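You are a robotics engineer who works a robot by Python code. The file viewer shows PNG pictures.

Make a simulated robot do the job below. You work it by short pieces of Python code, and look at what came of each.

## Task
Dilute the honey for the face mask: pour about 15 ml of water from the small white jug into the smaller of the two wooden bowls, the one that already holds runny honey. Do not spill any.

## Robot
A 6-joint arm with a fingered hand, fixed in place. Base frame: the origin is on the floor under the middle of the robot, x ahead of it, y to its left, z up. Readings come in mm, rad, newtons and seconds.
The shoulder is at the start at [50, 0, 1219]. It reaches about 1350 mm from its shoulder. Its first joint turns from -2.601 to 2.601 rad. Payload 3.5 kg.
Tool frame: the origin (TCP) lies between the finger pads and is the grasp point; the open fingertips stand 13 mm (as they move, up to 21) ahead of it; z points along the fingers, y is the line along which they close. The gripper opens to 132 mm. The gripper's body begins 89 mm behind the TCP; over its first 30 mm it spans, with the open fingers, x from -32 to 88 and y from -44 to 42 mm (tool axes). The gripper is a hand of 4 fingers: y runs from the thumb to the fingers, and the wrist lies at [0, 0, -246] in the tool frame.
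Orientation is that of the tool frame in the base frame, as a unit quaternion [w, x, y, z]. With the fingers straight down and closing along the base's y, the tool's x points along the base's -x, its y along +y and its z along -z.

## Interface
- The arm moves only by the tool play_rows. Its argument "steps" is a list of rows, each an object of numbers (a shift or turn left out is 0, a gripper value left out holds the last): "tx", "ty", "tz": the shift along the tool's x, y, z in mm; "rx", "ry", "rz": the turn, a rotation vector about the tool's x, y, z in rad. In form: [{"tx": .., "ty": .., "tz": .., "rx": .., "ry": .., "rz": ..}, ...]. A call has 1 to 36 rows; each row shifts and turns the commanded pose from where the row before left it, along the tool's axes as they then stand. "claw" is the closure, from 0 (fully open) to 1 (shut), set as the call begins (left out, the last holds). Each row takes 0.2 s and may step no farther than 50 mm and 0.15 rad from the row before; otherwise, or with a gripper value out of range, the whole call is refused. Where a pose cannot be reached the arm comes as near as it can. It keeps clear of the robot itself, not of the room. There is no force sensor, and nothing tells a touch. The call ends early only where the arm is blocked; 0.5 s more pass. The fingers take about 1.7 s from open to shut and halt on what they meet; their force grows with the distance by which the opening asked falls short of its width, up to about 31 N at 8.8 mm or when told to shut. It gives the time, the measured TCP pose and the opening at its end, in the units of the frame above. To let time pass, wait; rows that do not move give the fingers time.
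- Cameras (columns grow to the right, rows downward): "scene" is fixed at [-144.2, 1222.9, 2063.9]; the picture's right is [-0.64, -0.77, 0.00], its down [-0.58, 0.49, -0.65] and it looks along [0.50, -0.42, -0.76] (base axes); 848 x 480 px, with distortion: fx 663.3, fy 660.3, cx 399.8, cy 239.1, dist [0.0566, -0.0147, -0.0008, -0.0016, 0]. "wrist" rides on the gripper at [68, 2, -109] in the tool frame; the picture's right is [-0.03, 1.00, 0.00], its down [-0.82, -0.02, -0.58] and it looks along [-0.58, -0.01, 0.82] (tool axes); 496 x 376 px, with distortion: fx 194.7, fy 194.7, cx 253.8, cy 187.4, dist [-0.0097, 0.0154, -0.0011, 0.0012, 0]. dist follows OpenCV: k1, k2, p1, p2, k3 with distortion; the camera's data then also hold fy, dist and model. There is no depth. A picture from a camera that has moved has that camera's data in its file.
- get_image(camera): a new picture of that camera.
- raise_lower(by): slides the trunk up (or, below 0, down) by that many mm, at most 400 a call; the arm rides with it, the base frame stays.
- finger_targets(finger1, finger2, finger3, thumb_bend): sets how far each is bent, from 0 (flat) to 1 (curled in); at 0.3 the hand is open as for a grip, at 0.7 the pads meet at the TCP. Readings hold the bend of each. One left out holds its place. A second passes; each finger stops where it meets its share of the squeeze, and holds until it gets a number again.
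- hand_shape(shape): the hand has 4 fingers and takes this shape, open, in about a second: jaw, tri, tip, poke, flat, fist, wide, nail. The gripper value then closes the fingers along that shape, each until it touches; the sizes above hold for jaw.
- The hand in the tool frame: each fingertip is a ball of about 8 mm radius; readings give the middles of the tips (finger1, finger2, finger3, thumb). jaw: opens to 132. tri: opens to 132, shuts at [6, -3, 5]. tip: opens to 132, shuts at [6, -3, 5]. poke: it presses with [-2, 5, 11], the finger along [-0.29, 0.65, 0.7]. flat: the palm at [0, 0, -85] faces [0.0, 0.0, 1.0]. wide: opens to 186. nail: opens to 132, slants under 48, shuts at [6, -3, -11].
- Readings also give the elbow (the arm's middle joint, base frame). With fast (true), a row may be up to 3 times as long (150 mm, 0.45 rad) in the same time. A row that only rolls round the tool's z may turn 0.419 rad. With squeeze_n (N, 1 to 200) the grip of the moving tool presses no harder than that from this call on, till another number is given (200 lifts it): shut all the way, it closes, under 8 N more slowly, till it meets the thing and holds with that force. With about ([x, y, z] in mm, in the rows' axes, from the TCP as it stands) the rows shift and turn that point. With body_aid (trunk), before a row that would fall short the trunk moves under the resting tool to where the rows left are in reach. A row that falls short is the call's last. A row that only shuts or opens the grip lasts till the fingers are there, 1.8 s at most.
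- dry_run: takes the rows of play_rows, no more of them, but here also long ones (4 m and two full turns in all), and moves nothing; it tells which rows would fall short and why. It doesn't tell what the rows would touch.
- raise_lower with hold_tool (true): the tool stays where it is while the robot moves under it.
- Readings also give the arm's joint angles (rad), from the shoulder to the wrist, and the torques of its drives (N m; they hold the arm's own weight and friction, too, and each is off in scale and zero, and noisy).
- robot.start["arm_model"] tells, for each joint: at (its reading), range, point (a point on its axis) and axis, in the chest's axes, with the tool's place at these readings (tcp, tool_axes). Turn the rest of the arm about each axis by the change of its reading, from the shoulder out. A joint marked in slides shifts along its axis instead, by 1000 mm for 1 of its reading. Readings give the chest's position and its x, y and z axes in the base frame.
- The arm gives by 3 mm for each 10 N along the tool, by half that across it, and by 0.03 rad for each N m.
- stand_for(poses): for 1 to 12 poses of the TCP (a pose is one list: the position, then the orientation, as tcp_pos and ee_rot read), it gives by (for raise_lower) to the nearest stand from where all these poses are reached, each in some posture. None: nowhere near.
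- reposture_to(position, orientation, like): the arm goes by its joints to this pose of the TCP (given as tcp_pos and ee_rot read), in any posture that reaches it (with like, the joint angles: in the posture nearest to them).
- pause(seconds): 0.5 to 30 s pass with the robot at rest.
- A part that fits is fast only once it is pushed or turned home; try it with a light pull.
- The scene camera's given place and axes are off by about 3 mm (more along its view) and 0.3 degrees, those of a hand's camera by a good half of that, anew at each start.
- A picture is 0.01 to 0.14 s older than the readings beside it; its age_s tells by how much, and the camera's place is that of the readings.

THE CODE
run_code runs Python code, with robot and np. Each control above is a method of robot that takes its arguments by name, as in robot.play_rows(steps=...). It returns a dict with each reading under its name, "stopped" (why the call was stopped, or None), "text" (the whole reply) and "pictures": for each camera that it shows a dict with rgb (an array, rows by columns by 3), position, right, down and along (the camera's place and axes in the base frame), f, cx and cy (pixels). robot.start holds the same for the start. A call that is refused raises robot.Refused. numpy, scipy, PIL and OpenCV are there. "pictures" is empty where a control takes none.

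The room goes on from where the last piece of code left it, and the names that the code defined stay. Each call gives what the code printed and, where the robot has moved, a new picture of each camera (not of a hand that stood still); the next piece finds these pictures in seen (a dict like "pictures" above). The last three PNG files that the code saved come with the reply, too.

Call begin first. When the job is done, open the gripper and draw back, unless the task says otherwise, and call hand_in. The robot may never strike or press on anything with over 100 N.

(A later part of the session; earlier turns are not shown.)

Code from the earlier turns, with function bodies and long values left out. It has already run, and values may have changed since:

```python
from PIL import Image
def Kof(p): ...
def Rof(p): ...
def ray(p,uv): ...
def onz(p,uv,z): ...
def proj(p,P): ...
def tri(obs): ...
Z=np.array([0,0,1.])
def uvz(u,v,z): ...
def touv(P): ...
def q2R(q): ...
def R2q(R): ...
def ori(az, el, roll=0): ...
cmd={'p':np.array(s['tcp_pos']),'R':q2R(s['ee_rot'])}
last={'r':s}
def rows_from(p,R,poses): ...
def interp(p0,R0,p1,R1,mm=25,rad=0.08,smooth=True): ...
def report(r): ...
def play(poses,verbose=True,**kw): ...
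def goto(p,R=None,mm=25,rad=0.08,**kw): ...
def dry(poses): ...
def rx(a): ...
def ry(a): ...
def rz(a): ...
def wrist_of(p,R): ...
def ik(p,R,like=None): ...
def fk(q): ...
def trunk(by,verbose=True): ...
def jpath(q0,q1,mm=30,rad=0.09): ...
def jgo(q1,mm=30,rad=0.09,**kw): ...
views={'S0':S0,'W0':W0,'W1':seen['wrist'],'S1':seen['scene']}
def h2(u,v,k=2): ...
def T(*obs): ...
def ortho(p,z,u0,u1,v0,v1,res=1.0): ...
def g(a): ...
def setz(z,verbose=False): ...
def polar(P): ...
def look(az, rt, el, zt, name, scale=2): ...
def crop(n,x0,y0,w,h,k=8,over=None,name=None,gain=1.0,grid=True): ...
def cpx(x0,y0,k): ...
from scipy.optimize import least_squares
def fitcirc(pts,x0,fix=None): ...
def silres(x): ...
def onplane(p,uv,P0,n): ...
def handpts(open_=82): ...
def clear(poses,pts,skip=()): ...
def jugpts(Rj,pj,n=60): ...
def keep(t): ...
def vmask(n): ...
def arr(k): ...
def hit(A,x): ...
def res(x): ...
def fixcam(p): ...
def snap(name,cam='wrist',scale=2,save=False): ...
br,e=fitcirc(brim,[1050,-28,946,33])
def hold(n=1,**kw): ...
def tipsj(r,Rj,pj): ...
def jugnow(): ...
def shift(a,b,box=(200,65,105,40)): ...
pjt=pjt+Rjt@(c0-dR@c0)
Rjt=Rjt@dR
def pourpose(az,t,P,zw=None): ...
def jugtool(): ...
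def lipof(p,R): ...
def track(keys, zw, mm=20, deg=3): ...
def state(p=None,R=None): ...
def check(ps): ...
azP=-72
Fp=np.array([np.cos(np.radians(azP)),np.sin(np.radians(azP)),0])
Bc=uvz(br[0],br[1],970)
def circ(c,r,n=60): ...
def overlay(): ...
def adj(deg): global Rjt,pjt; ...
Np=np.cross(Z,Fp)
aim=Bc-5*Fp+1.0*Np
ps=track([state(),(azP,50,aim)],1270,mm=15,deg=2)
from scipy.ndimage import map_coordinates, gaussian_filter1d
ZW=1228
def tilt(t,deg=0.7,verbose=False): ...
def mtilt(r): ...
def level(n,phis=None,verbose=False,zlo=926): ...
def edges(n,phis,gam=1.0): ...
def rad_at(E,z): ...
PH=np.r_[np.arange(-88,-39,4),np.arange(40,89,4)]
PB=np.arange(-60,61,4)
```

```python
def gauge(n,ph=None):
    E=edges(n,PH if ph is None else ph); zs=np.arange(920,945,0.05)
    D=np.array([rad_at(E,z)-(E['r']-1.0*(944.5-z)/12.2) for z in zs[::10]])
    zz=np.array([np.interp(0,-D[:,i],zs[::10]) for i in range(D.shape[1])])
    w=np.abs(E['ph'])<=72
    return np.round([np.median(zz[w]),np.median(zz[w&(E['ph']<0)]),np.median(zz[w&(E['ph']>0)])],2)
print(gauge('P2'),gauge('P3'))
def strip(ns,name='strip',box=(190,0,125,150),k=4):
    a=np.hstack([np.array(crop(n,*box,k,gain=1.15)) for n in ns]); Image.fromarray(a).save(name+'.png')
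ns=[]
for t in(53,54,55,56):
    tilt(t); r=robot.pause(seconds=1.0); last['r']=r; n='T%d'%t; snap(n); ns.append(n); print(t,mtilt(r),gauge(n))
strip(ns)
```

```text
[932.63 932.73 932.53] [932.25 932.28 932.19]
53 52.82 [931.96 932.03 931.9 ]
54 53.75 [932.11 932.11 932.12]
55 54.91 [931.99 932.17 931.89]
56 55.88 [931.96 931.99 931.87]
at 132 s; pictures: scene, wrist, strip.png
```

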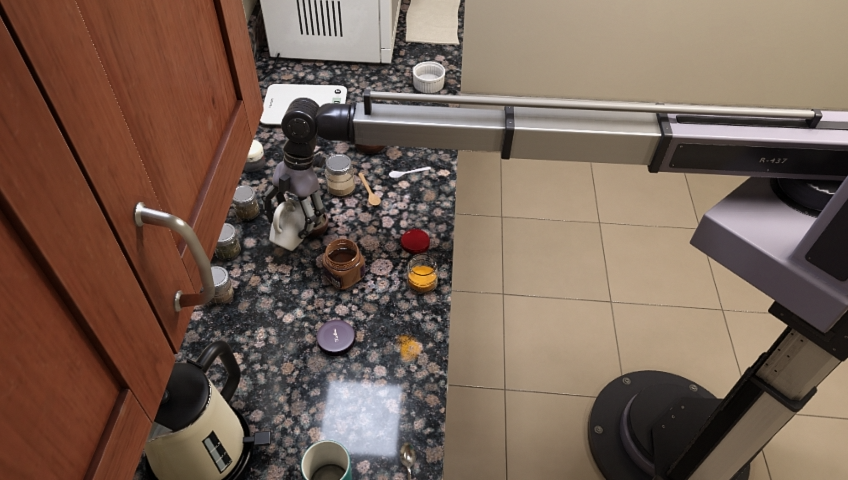

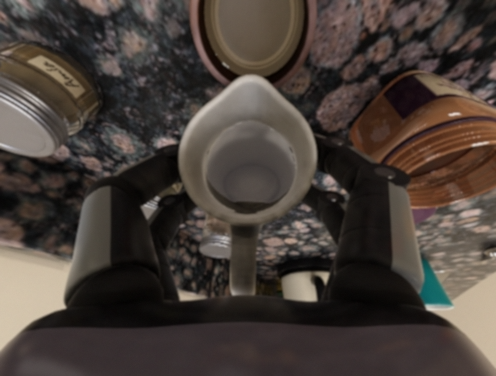

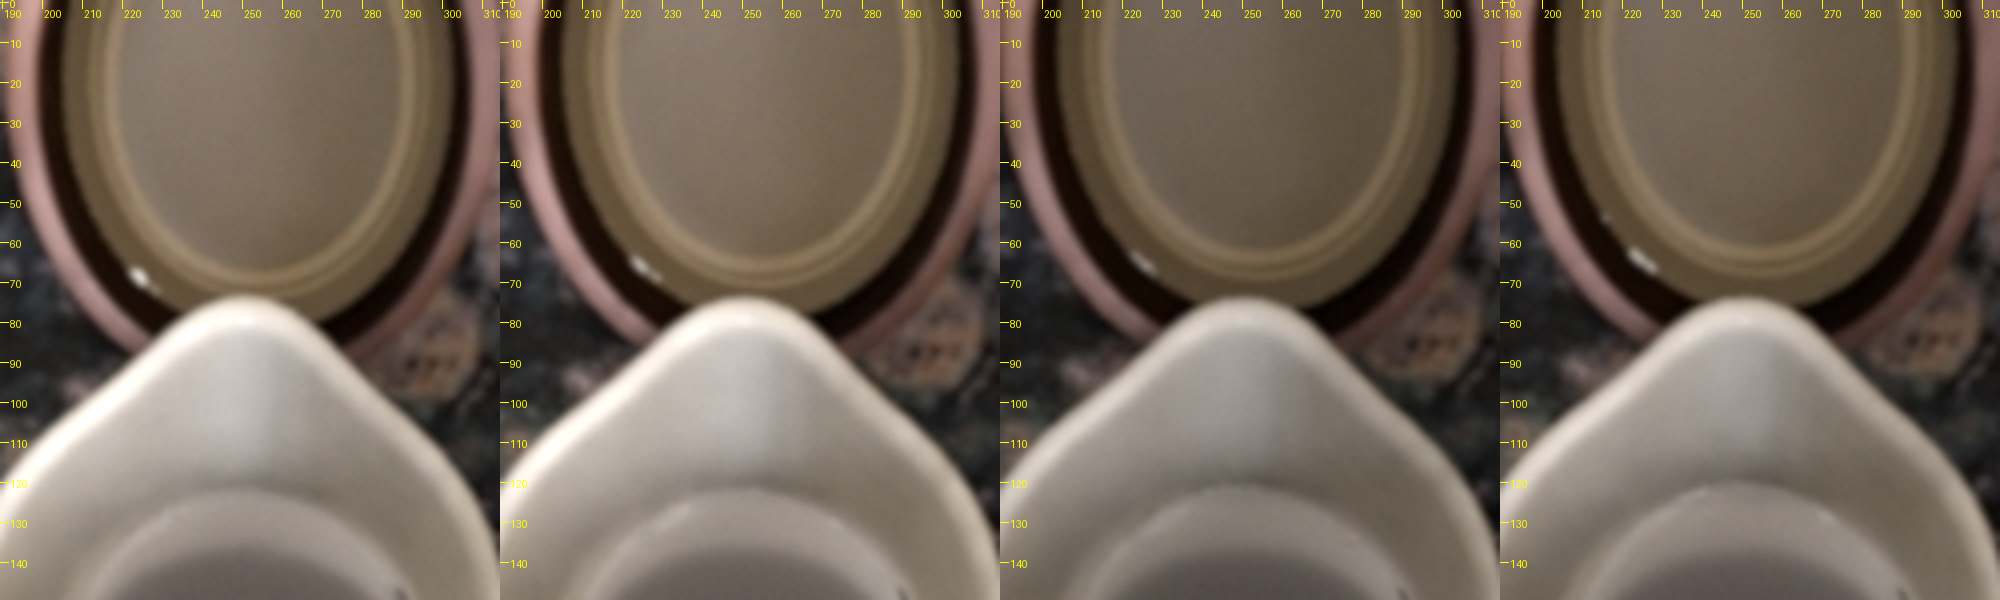

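```python
ZW=1223
for t in(53,56,60): check([pourpose(azP,t,aim,ZW)])
setz(ZW); last['r']=robot.pause(seconds=1.0); snap('T56b'); base=gauge('T56b')[0]; print(base)
ns=['T56b']
for t in(57,58,59):
    tilt(t); r=robot.pause(seconds=1.0); last['r']=r; n='T%d'%t; snap(n); ns.append(n); gz_=gauge(n); print(t,mtilt(r),gz_)
    if gz_[0]>base+0.5: break
strip(ns)
```

```text
n 1 r 1011.0 1011.0 q5 11.0 11.0 q6 -82.0 q7 -155.0 -155.0
jug {'honey': 52, 'bowl': 10, 'counter': 15} hand {'honey': 21, 'bowl': 45, 'sp2': 51, 'sp3': 59, 'counter': 46}
n 1 r 1005.0 1005.0 q5 14.0 14.0 q6 -81.0 q7 -156.0 -156.0
jug {'honey': 52, 'bowl': 13, 'counter': 20} hand {'honey': 21, 'bowl': 46, 'sp2': 51, 'sp3': 59, 'counter': 48}
n 1 r 998.0 998.0 q5 17.0 17.0 q6 -79.0 q7 -157.0 -157.0
jug {'honey': 52, 'bowl': 16, 'counter': 27} hand {'honey': 21, 'lidjar': 59, 'bowl': 48, 'sp2': 51, 'sp3': 59, 'counter': 51}
931.61
57 56.71 [932.02 931.97 932.06]
58 57.83 [931.85 931.94 931.74]
59 58.7 [931.68 931.77 931.64]
at 140 s; pictures: scene, wrist, strip.png
```

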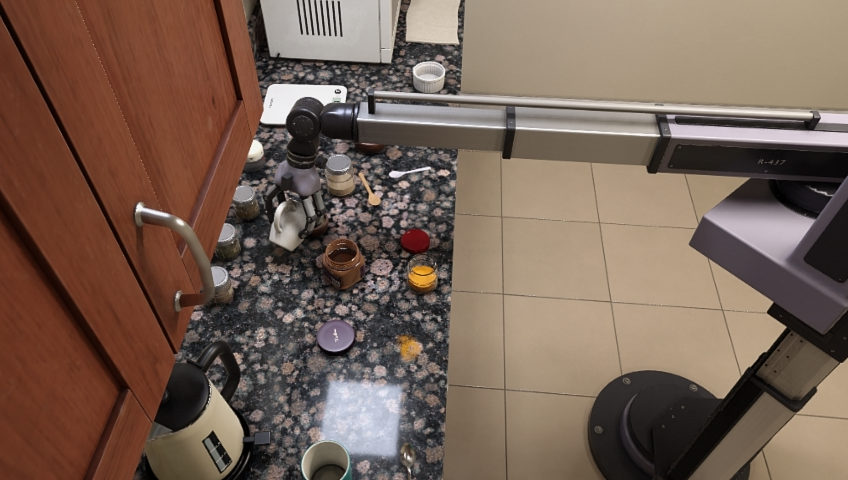

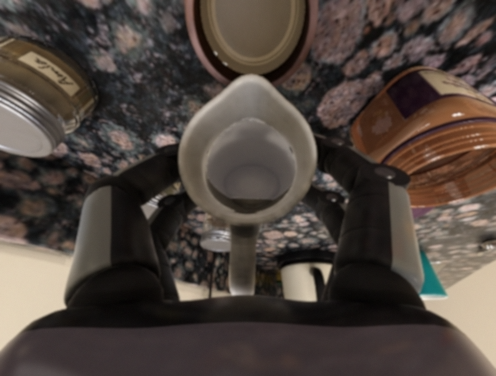

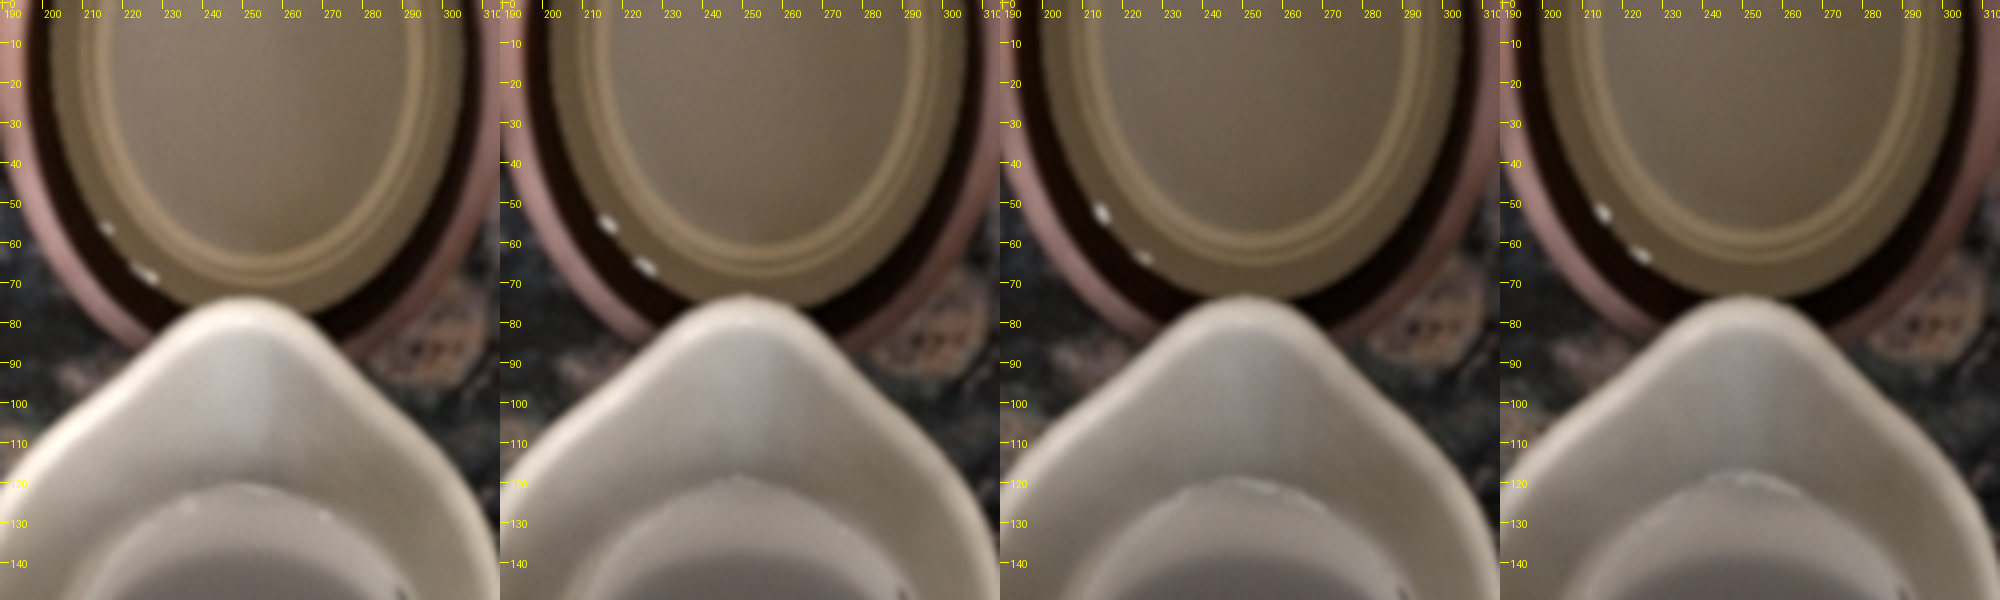

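```python
base=931.8; ns=[]
for t in(59.7,60.4,61.1,61.8):
    tilt(t); r=robot.pause(seconds=1.0); last['r']=r; n='T%.1f'%t; snap(n); ns.append(n); gz_=gauge(n); print(t,mtilt(r),gz_)
    if gz_[0]>base+0.45: break
strip(ns)
```

```text
59.7 59.53 [931.84 931.88 931.79]
60.4 60.2 [931.61 931.62 931.61]
61.1 60.94 [931.83 931.81 931.89]
61.8 61.78 [931.78 931.79 931.78]
at 148 s; pictures: scene, wrist, strip.png
```

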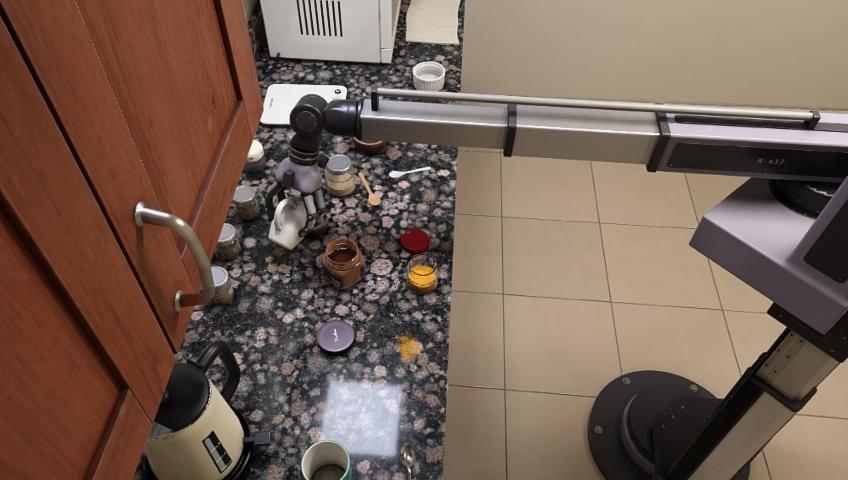

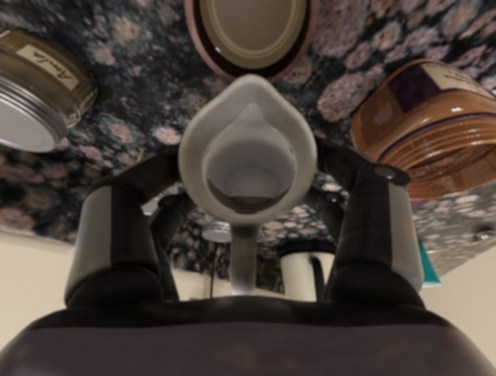

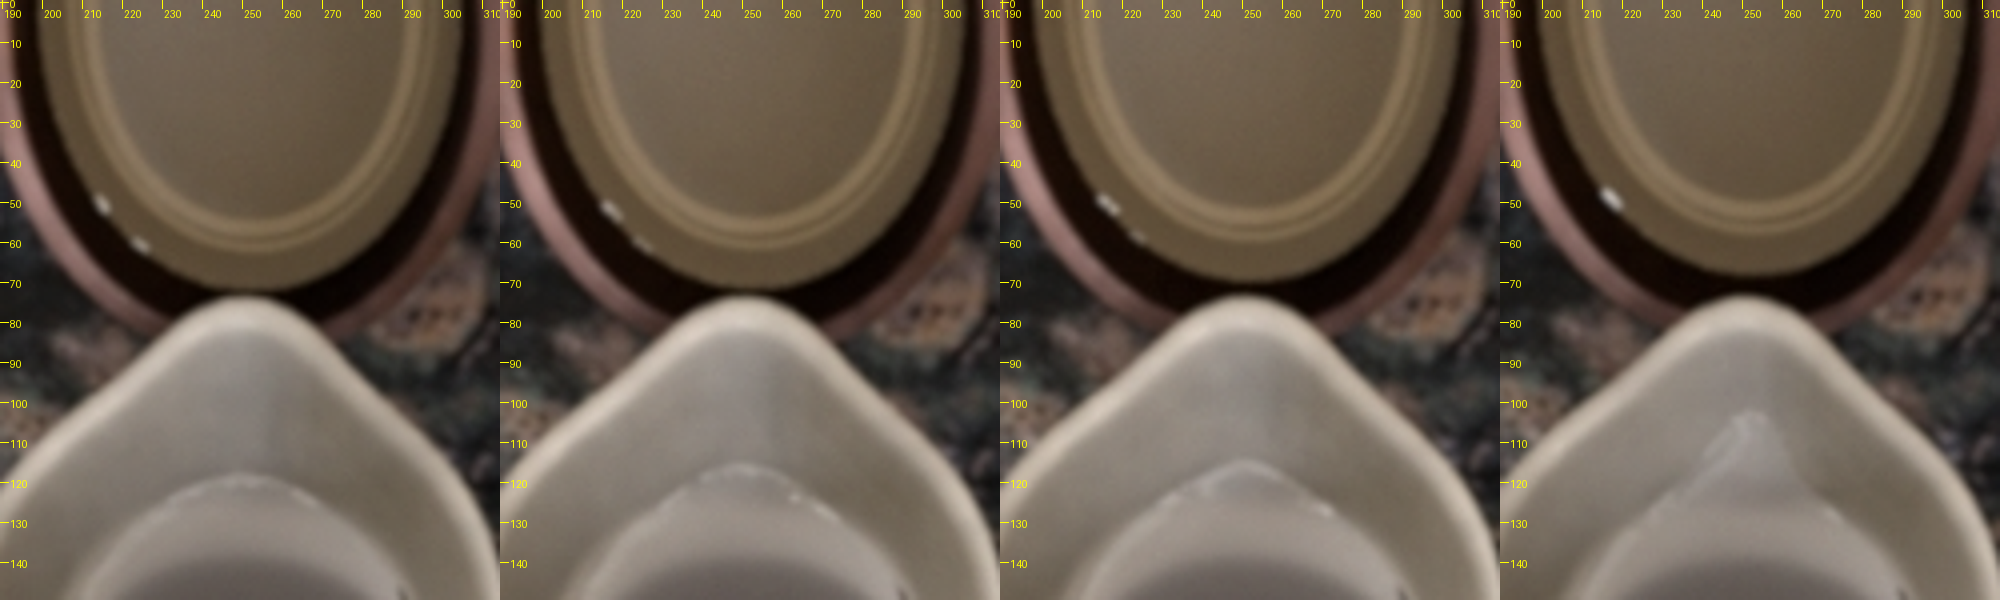

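```python
import time
base=931.77; AREA=2.70
log=[]; ns=[]; stop=False
for t in(62.4,63.0,63.6,64.2,64.8):
    r=tilt(t)
    for k in range(3):
        n='U%.1f_%d'%(t,k); snap(n); gz_=gauge(n); ml=(gz_[0]-base)*AREA; print(t,mtilt(last['r']),last['r']['clock'],gz_,round(ml,1))
        if ml>7: stop=True; break
        if k<2: last['r']=robot.pause(seconds=0.5)
    ns.append(n)
    if stop or ml>2.5: break
if stop or ml>2.5:
    tilt(59,deg=2.5); last['r']=robot.pause(seconds=1.5); snap('V0'); ns.append('V0'); print('back',gauge('V0'),(gauge('V0')[0]-base)*AREA)
strip(ns[-4:])
```

```text
62.4 62.27 148.5 [931.69 931.97 931.52] -0.2
62.4 62.27 149.5 [931.65 931.89 931.53] -0.3
62.4 62.27 150.0 [931.78 931.93 931.54] 0.0
63.0 62.46 150.7 [931.75 931.78 931.64] -0.1
63.0 62.46 151.4 [931.77 931.85 931.71] 0.0
63.0 62.46 151.9 [931.72 931.78 931.49] -0.1
63.6 63.52 152.6 [931.56 931.75 931.5 ] -0.6
63.6 63.52 153.5 [930.74 931.82 928.24] -2.8
63.6 63.52 154.3 [931.21 932.18 928.75] -1.5
64.2 64.03 155.4 [931.57 932.28 929.  ] -0.5
64.2 64.03 156.3 [931.53 932.43 928.83] -0.6
64.2 64.03 157.2 [931.5  933.1  927.09] -0.7
64.8 64.74 158.3 [932.48 932.86 927.24] 1.9
64.8 64.74 159.2 [932.38 933.48 929.25] 1.6
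64.8 64.74 160.1 [932.15 933.83 929.98] 1.0
at 160 s; pictures: scene, wrist, strip.png
```

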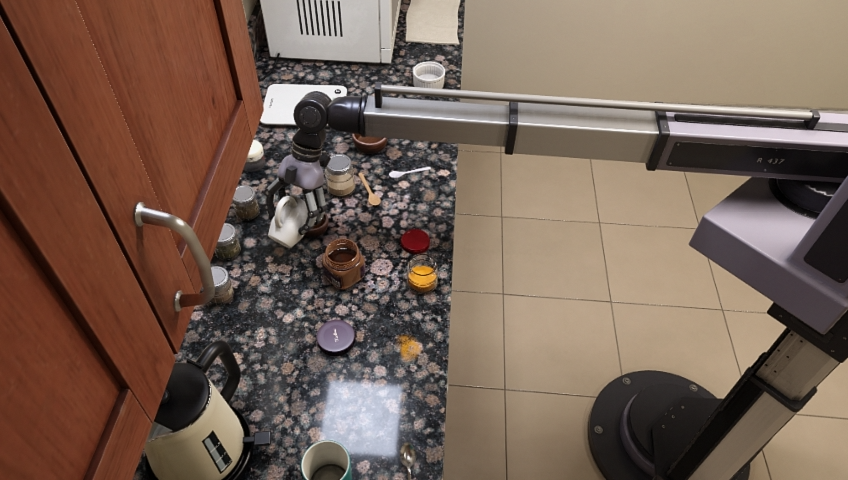

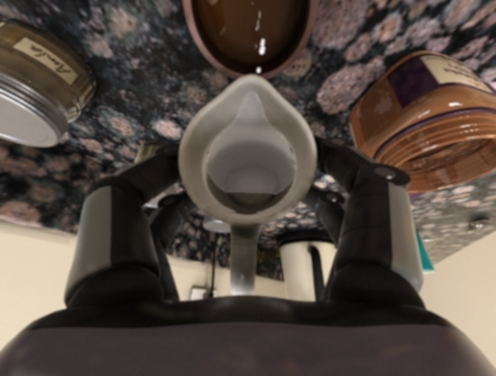

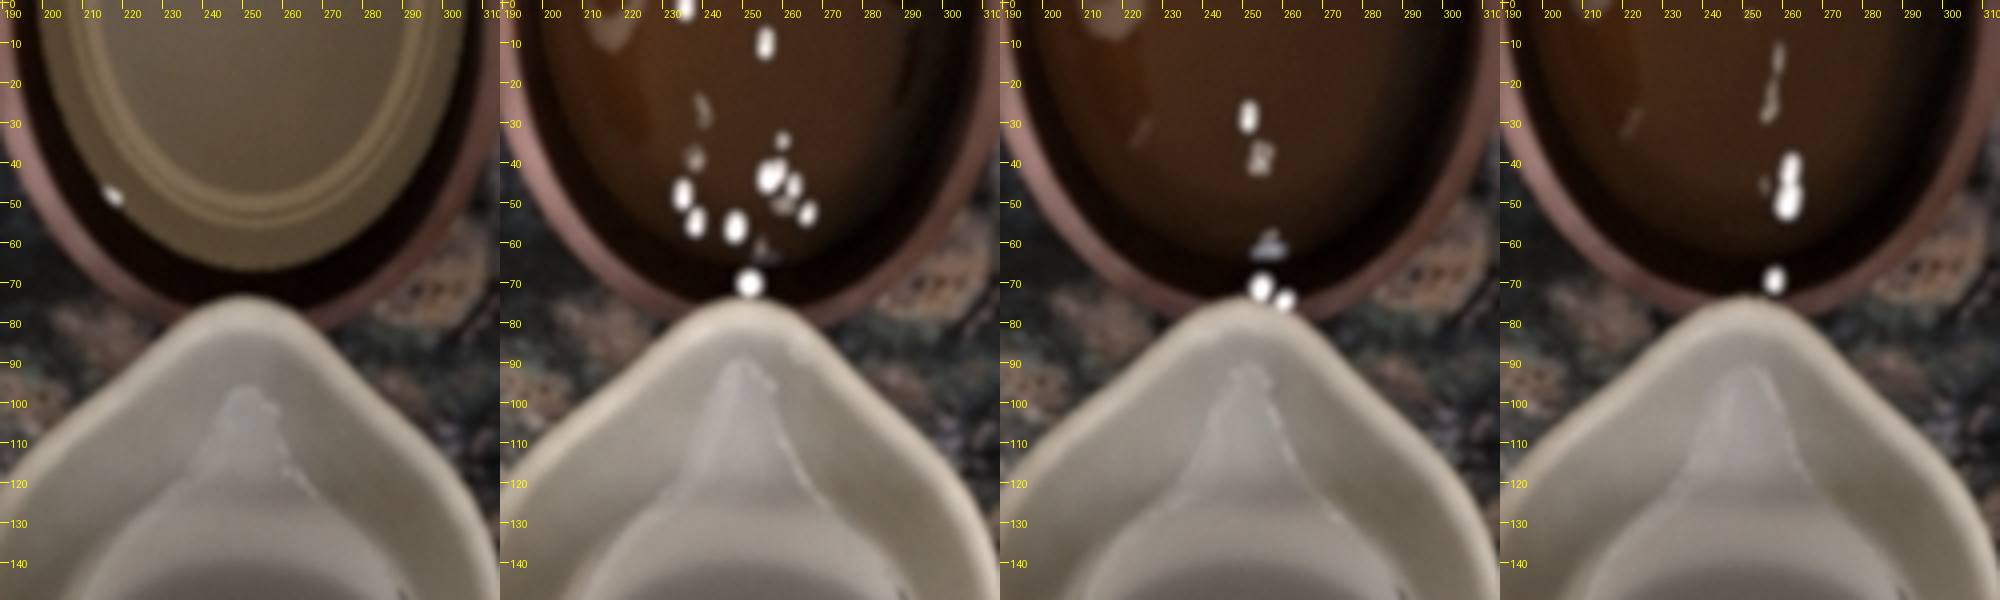

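```python
tilt(58,deg=2.0); last['r']=robot.pause(seconds=2.5); report(last['r']); snap('V0'); print(gauge('V0'))
for k in range(1,4): snap('V0_%d'%k); print(gauge('V0_%d'%k))
def enh(n,box=(180,0,145,100),k=6,gain=2.6):
    return np.array(crop(n,*box,k,gain=gain))
Image.fromarray(np.hstack([enh('T58',gain=1.5),enh('V0')])).save('strip.png')
```

```text
t 164.4 tcp [743.5 784.  989.9] uvz [1080.106   28.638  989.9  ] err [-0.472  1.858  0.735] rot err deg [-0.101  0.282 -0.2  ] w 55.3 stopped None
   joints [-0.784, 0.0, 0.257, 0.267, 0.274, -1.401, -2.726] trunk [-888.0, 82.0]
[933.76 934.37 933.38]
[933.89 934.39 933.73]
[933.99 934.39 933.8 ]
[933.91 934.2  933.8 ]
at 164 s; pictures: scene, wrist, strip.png
```

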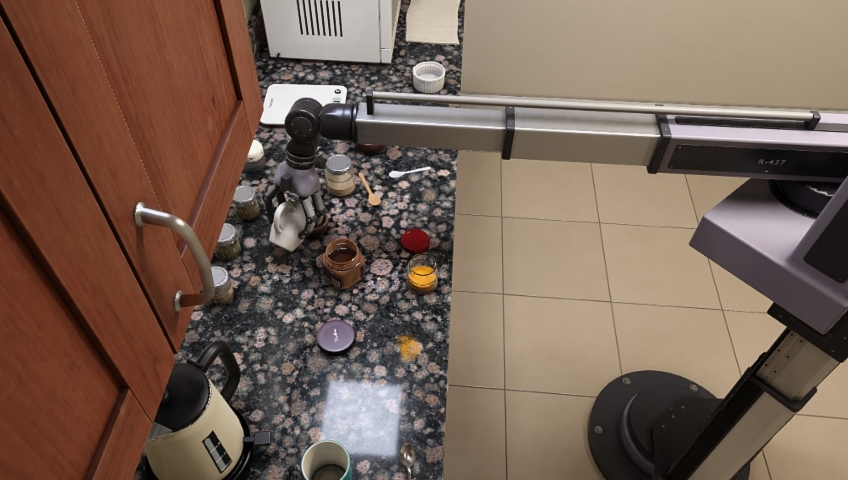

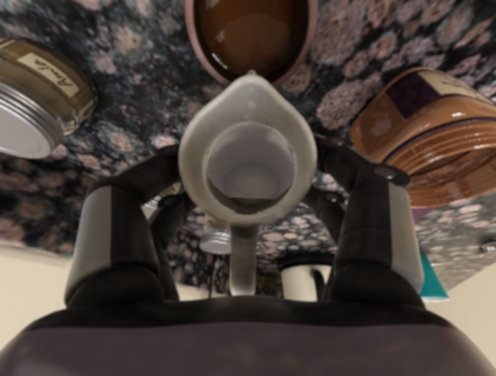

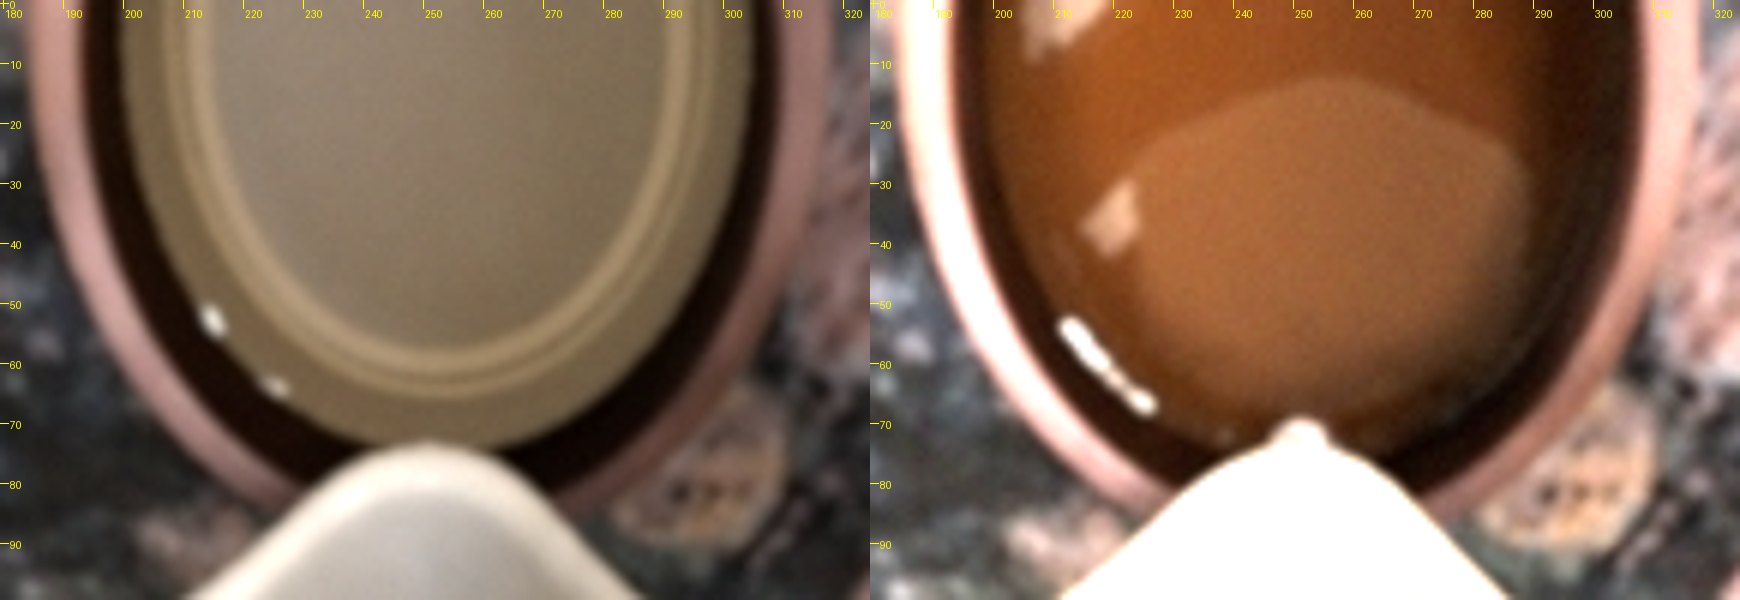

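```python
def profile(n,ph):
    E=edges(n,PH if n[0] not in 'BE' else PB); p=views[n]; I=p['rgb'].astype(float); I=I[...,0]*.5+I[...,1]
    away=uvz(br[0],br[1],0)-p['position']; a0=np.arctan2(away[1],away[0]); zs=np.arange(944.5,924,-0.1); out=[]
    for f in ph:
        a=a0+np.radians(f); e=np.array([np.cos(a),np.sin(a),0])
        uv=proj(p,E['c']+(E['r']-(944.5-zs)/12.2)[:,None]*e+zs[:,None]*Z)
        out.append(map_coordinates(I,[uv[:,1],uv[:,0]],order=3))
    return zs,np.median(out,axis=0)
def gauge2(ns,sets=(np.arange(-72,-30,1.5),np.arange(24,66,1.5))):
    res=[]
    for ph in sets:
        pr=[profile(n,ph) for n in ns]; zs=pr[0][0]; v=np.mean([x[1] for x in pr],axis=0)
        d=gaussian_filter1d(v,5,order=1); k=np.argmin(v[:125]); j=k+np.argmax(d[k:k+90]); res.append((round(zs[j],2),zs,v))
    return res
import matplotlib; matplotlib.use('Agg'); import matplotlib.pyplot as plt
def plotg(groups,sets=None):
    fig,ax=plt.subplots(1,2,figsize=(14,5))
    for ns in groups:
        rr=gauge2(ns) if sets is None else gauge2(ns,sets); print(ns[0],[float(x[0]) for x in rr])
        for a,x in zip(ax,rr): a.plot(x[1],x[2],label=ns[0]); a.set_ylim(0,170); a.grid(True); a.legend()
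    fig.savefig('prof.png',dpi=90); plt.close(fig)
plotg([['T58','T59'],['V0','V0_1','V0_2','V0_3']])
```

```text
Traceback (most recent call last):
  File "code36", line 16, in <module>
    import matplotlib; matplotlib.use('Agg'); import matplotlib.pyplot as plt
    ^^^^^^^^^^^^^^^^^
ModuleNotFoundError: No module named 'matplotlib'
at 164 s; pictures: none, as the robot has not moved
```

```python
def plotg(groups,sets=None):
    for ns in groups:
        rr=gauge2(ns) if sets is None else gauge2(ns,sets); print(ns[0],[float(x[0]) for x in rr])
        for x in rr: print('   ',' '.join('%d'%a for a in x[2][15:166:10]))
print('z 943..928')
plotg([['T58','T59'],['V0','V0_1','V0_2','V0_3']])
print([(t,round(keep(t)-keep(t+1),1)) for t in range(60,68)])
```

```text
z 943..928
T58 [931.9, 931.7]
    35 19 16 16 16 16 16 16 16 20 35 57 80 95 103 105
    18 12 10 10 9 9 8 7 7 6 16 37 62 81 92 96
V0 [934.9, 933.5]
    37 21 18 17 17 16 18 24 54 86 111 104 71 48 41 41
    21 14 11 10 9 8 7 6 6 10 15 18 19 18 19 20
[(60, np.float64(5.7)), (61, np.float64(5.6)), (62, np.float64(5.3)), (63, np.float64(5.3)), (64, np.float64(5.0)), (65, np.float64(4.8)), (66, np.float64(4.8)), (67, np.float64(4.6))]
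at 164 s; pictures: none, as the robot has not moved
```

```python
def pourstep(t,wait,tag):
    tilt(t-2.0,deg=1.2); r=tilt(t,deg=0.5); ns=[]
    for k in range(wait):
        last['r']=robot.pause(seconds=0.8); n='%s_%d'%(tag,k); snap(n); ns.append(n); gz_=gauge(n); print(mtilt(last['r']),last['r']['clock'],gz_)
        if gz_[1]>937.6: break
    tilt(58,deg=2.0); last['r']=robot.pause(seconds=2.5); ms=[]
    for k in range(4): n='%sm%d'%(tag,k); snap(n); ms.append(n); print(gauge(n))
    plotg([ms]); return ns,ms
ns,ms=pourstep(65.8,4,'X')
strip(ns[-4:]); Image.fromarray(np.hstack([enh('V0'),enh(ms[0])])).save('cmp.png')
```

```text
65.62 167.7 [933.47 934.68 930.68]
65.62 168.9 [933.81 934.92 929.31]
65.62 170.0 [934.64 935.52 930.81]
65.62 171.2 [932.9  935.63 930.97]
[935.77 936.39 935.53]
[935.92 936.04 935.5 ]
[936.19 936.32 935.8 ]
[935.92 936.26 935.84]
Xm0 [937.3, 935.6]
    37 22 18 18 20 27 58 77 77 68 52 48 47 47 48 48
    22 14 11 11 10 10 11 15 19 21 22 21 20 22 24 26
at 175 s; pictures: scene, wrist, strip.png, cmp.png
```

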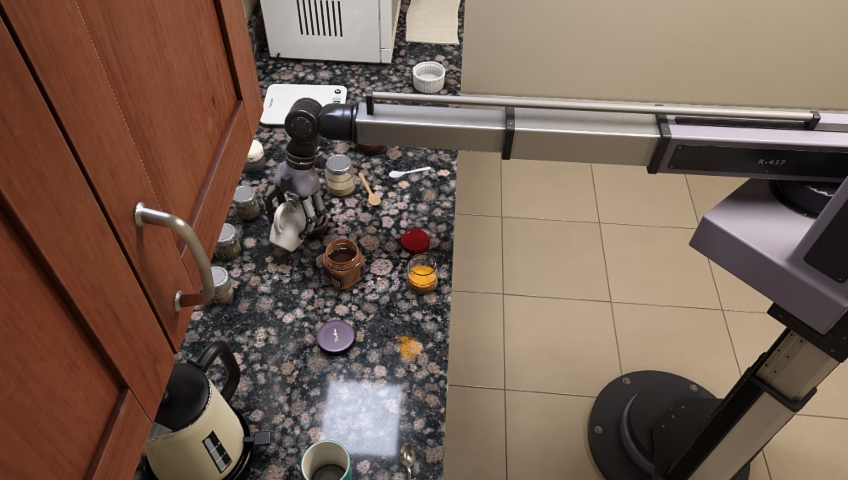

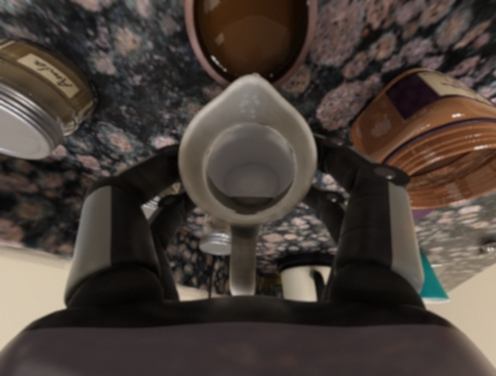

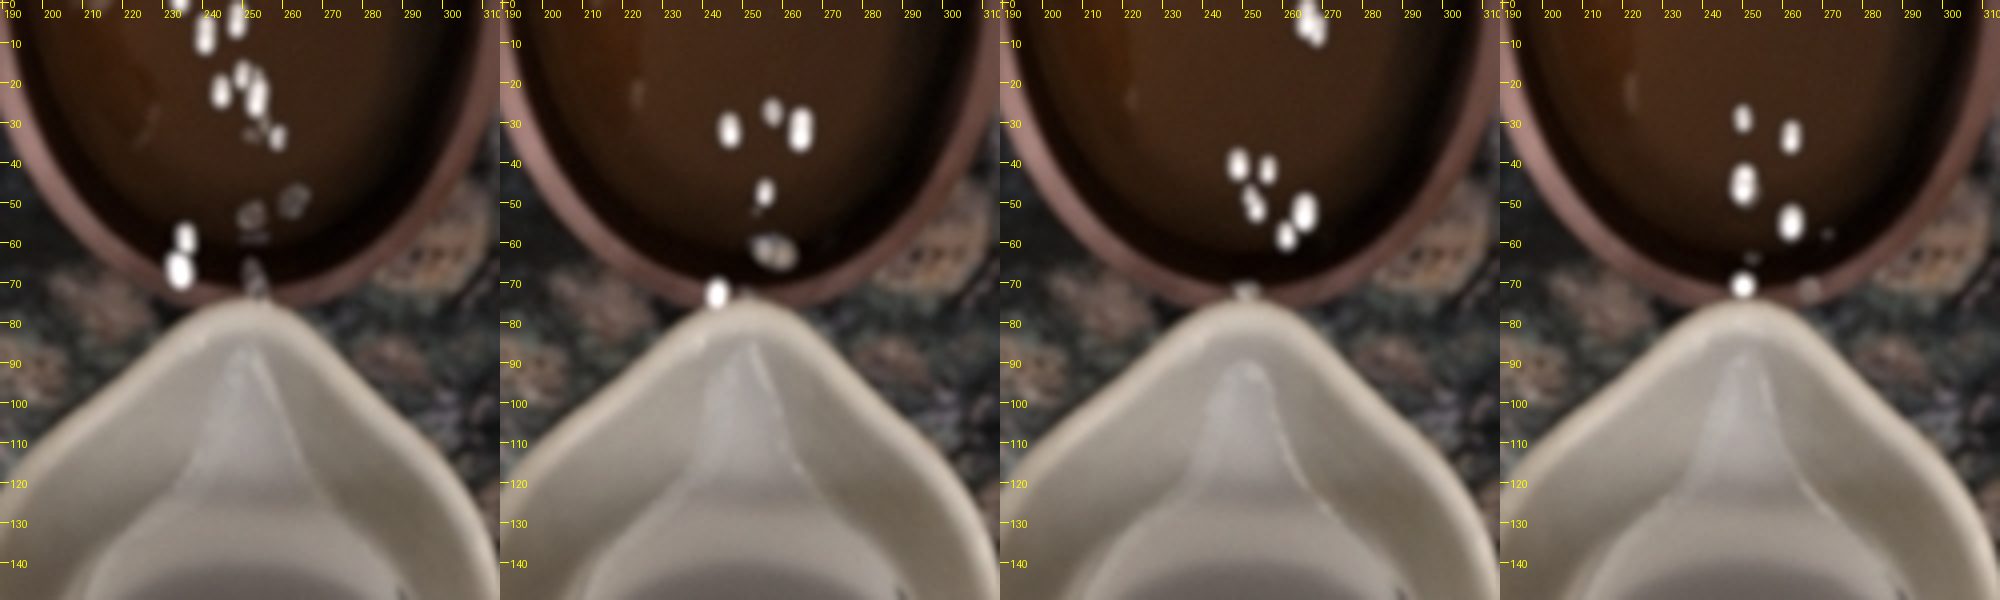

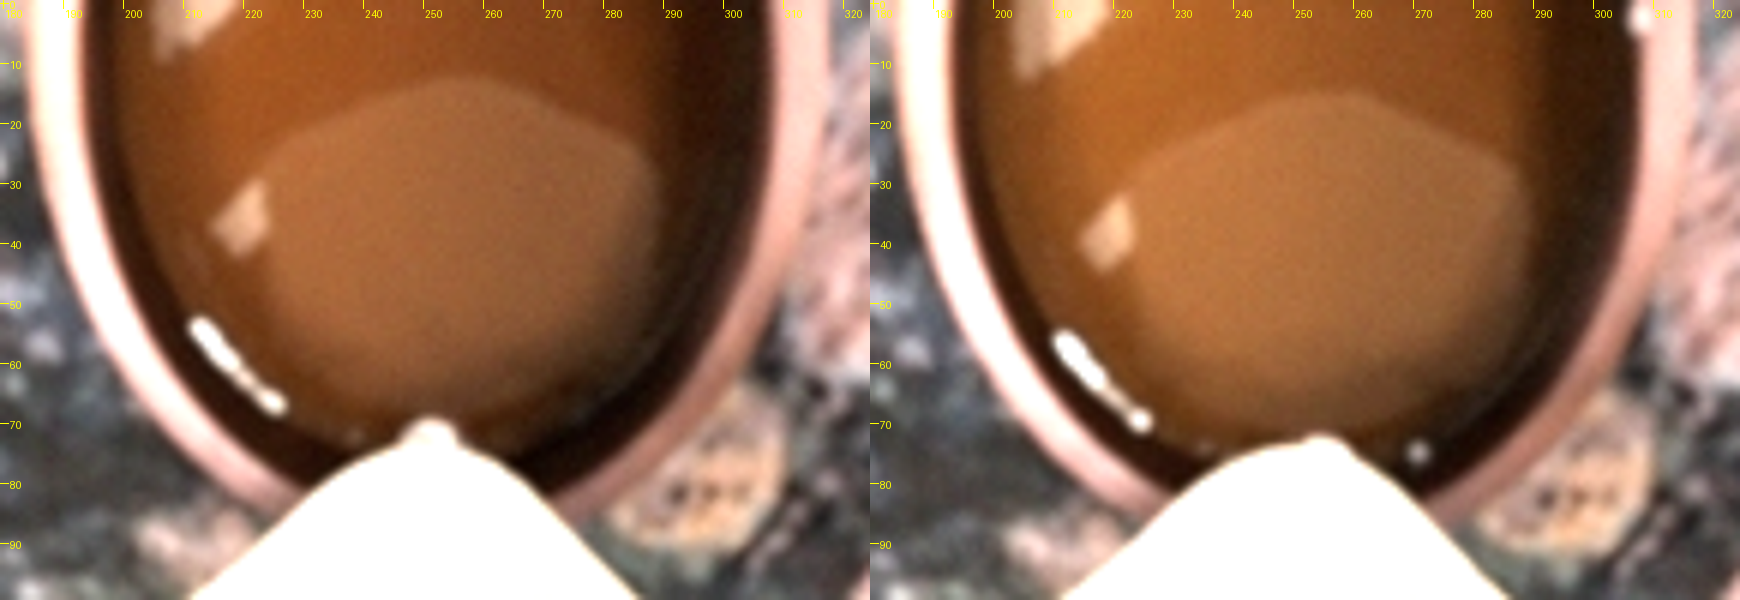

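```python
tilt(61.5,deg=1.2)
for t in(61.5,66.5): check([pourpose(azP,t,aim,1214)]); print(lipof(*pourpose(azP,t,aim,1214))[2])
setz(1214); robot.pause(seconds=1.0)
tilt(64.5,deg=1.0); r=tilt(66.55,deg=0.5); ns=[]
for k in range(4):
    last['r']=robot.pause(seconds=0.8); n='Y_%d'%k; snap(n); ns.append(n); print(mtilt(last['r']),last['r']['clock'],gauge(n))
tilt(61.5,deg=2.0); robot.pause(seconds=1.0); setz(1223); tilt(58,deg=1.5); last['r']=robot.pause(seconds=2.5); ms=[]
for k in range(4): n='Ym%d'%k; snap(n); ms.append(n); print(gauge(n))
plotg([ms]); strip(ns); Image.fromarray(np.hstack([enh('Xm0'),enh(ms[0])])).save('cmp.png')
```

```text
n 1 r 995.0 995.0 q5 19.0 19.0 q6 -79.0 q7 -158.0 -158.0
jug {'honey': 52, 'bowl': 12, 'counter': 21} hand {'honey': 21, 'lidjar': 52, 'bowl': 46, 'sp2': 51, 'sp3': 59, 'counter': 44}
969.9043553752276
n 1 r 986.0 986.0 q5 24.0 24.0 q6 -77.0 q7 -160.0 -160.0
jug {'honey': 52, 'bowl': 18, 'counter': 33} hand {'honey': 21, 'lidjar': 46, 'bowl': 49, 'sp2': 53, 'sp3': 59, 'counter': 51}
973.633337078655
66.2 181.4 [935.68 935.75 935.51]
66.2 182.7 [935.54 935.79 935.48]
66.2 183.4 [935.7  935.79 935.63]
66.2 184.2 [935.44 936.01 934.98]
[936.23 936.48 936.18]
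[935.49 936.24 935.28]
[936.2  936.7  936.19]
[936.2  936.46 935.85]
Ym0 [937.1, 936.3]
    32 19 16 16 18 32 59 85 89 74 51 45 44 44 45 45
    20 13 10 9 8 8 10 14 17 19 19 18 19 21 22 24
at 190 s; pictures: scene, wrist, strip.png, cmp.png
```

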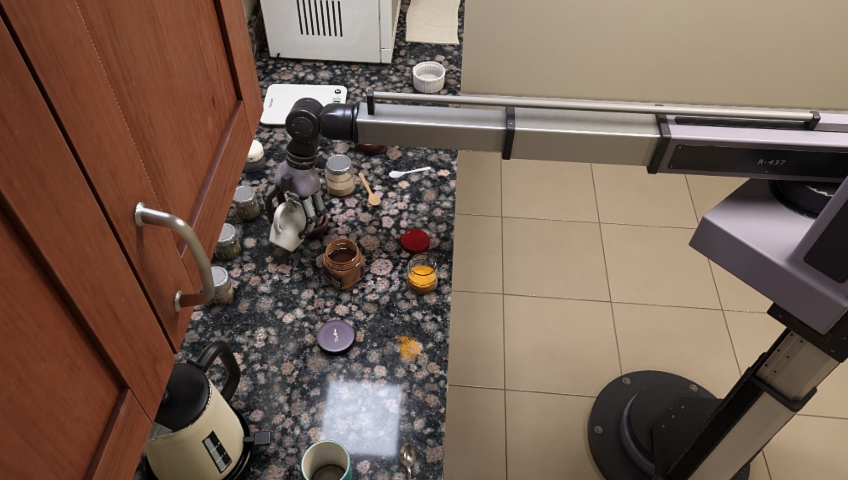

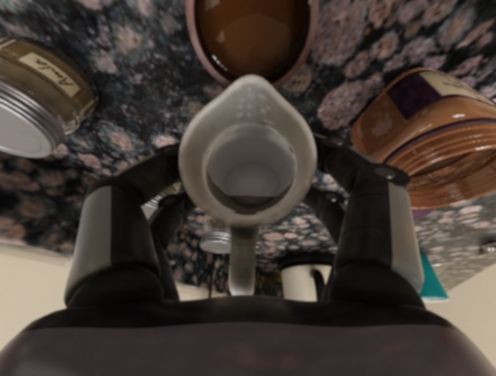

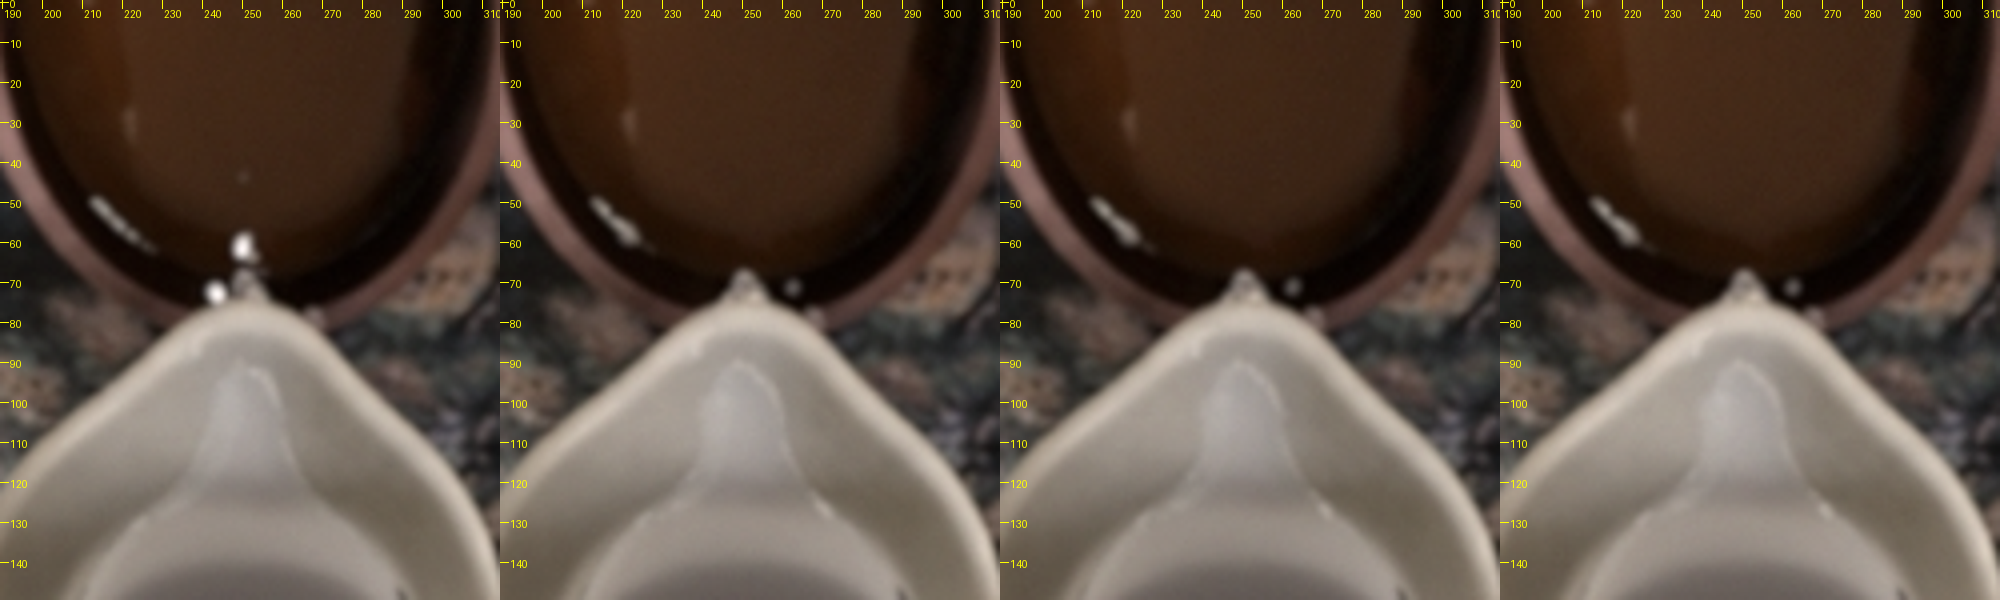

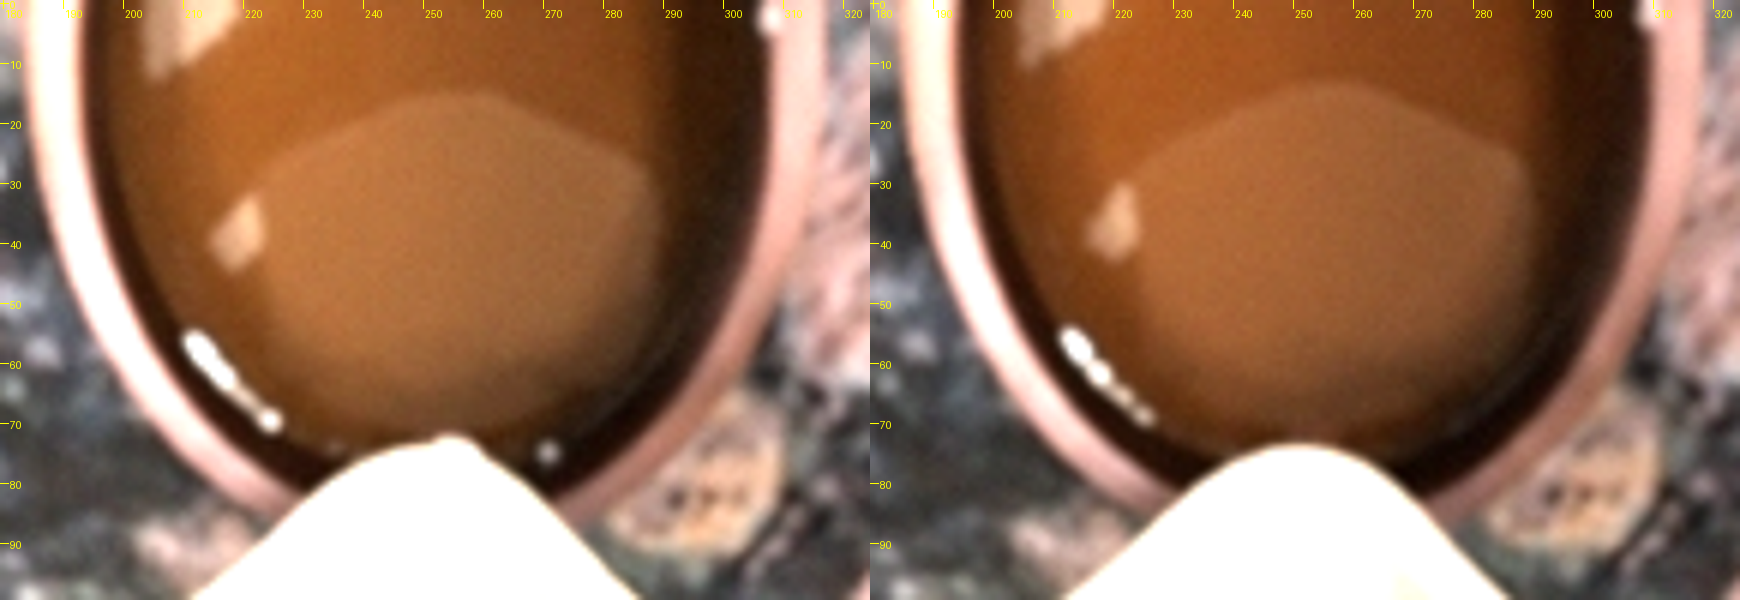

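```python
def topup(t,tag):
    tilt(61.5,deg=1.2); setz(1214); robot.pause(seconds=1.0)
    tilt(t-2,deg=1.0); r=tilt(t,deg=0.5); ns=[]
    for k in range(4):
        last['r']=robot.pause(seconds=0.8); n='%s_%d'%(tag,k); snap(n); ns.append(n); gz_=gauge(n); print(mtilt(last['r']),last['r']['clock'],gz_)
        if gz_[1]>937.4: break
    tilt(61.5,deg=2.0); robot.pause(seconds=1.0); setz(1223); tilt(58,deg=1.5); last['r']=robot.pause(seconds=2.5); ms=[]
    for k in range(4): n='%sm%d'%(tag,k); snap(n); ms.append(n); print(gauge(n))
    plotg([ms]); strip(ns); Image.fromarray(np.hstack([enh('Ym0'),enh(ms[0])])).save('cmp.png')
topup(67.15,'Z')
```

```text
67.01 196.4 [933.53 936.27 931.24]
67.01 197.6 [934.69 936.53 931.9 ]
67.01 198.9 [935.59 936.59 932.19]
67.01 200.1 [935.02 936.37 931.  ]
[936.78 937.37 931.08]
[936.99 937.42 931.22]
[936.39 937.06 930.18]
[936.69 937.36 931.21]
Zm0 [938.1, 937.3]
    35 20 18 20 27 52 75 72 58 46 41 41 41 42 42 42
    20 13 10 10 9 11 16 19 20 19 18 19 21 22 24 27
at 207 s; pictures: scene, wrist, strip.png, cmp.png
```

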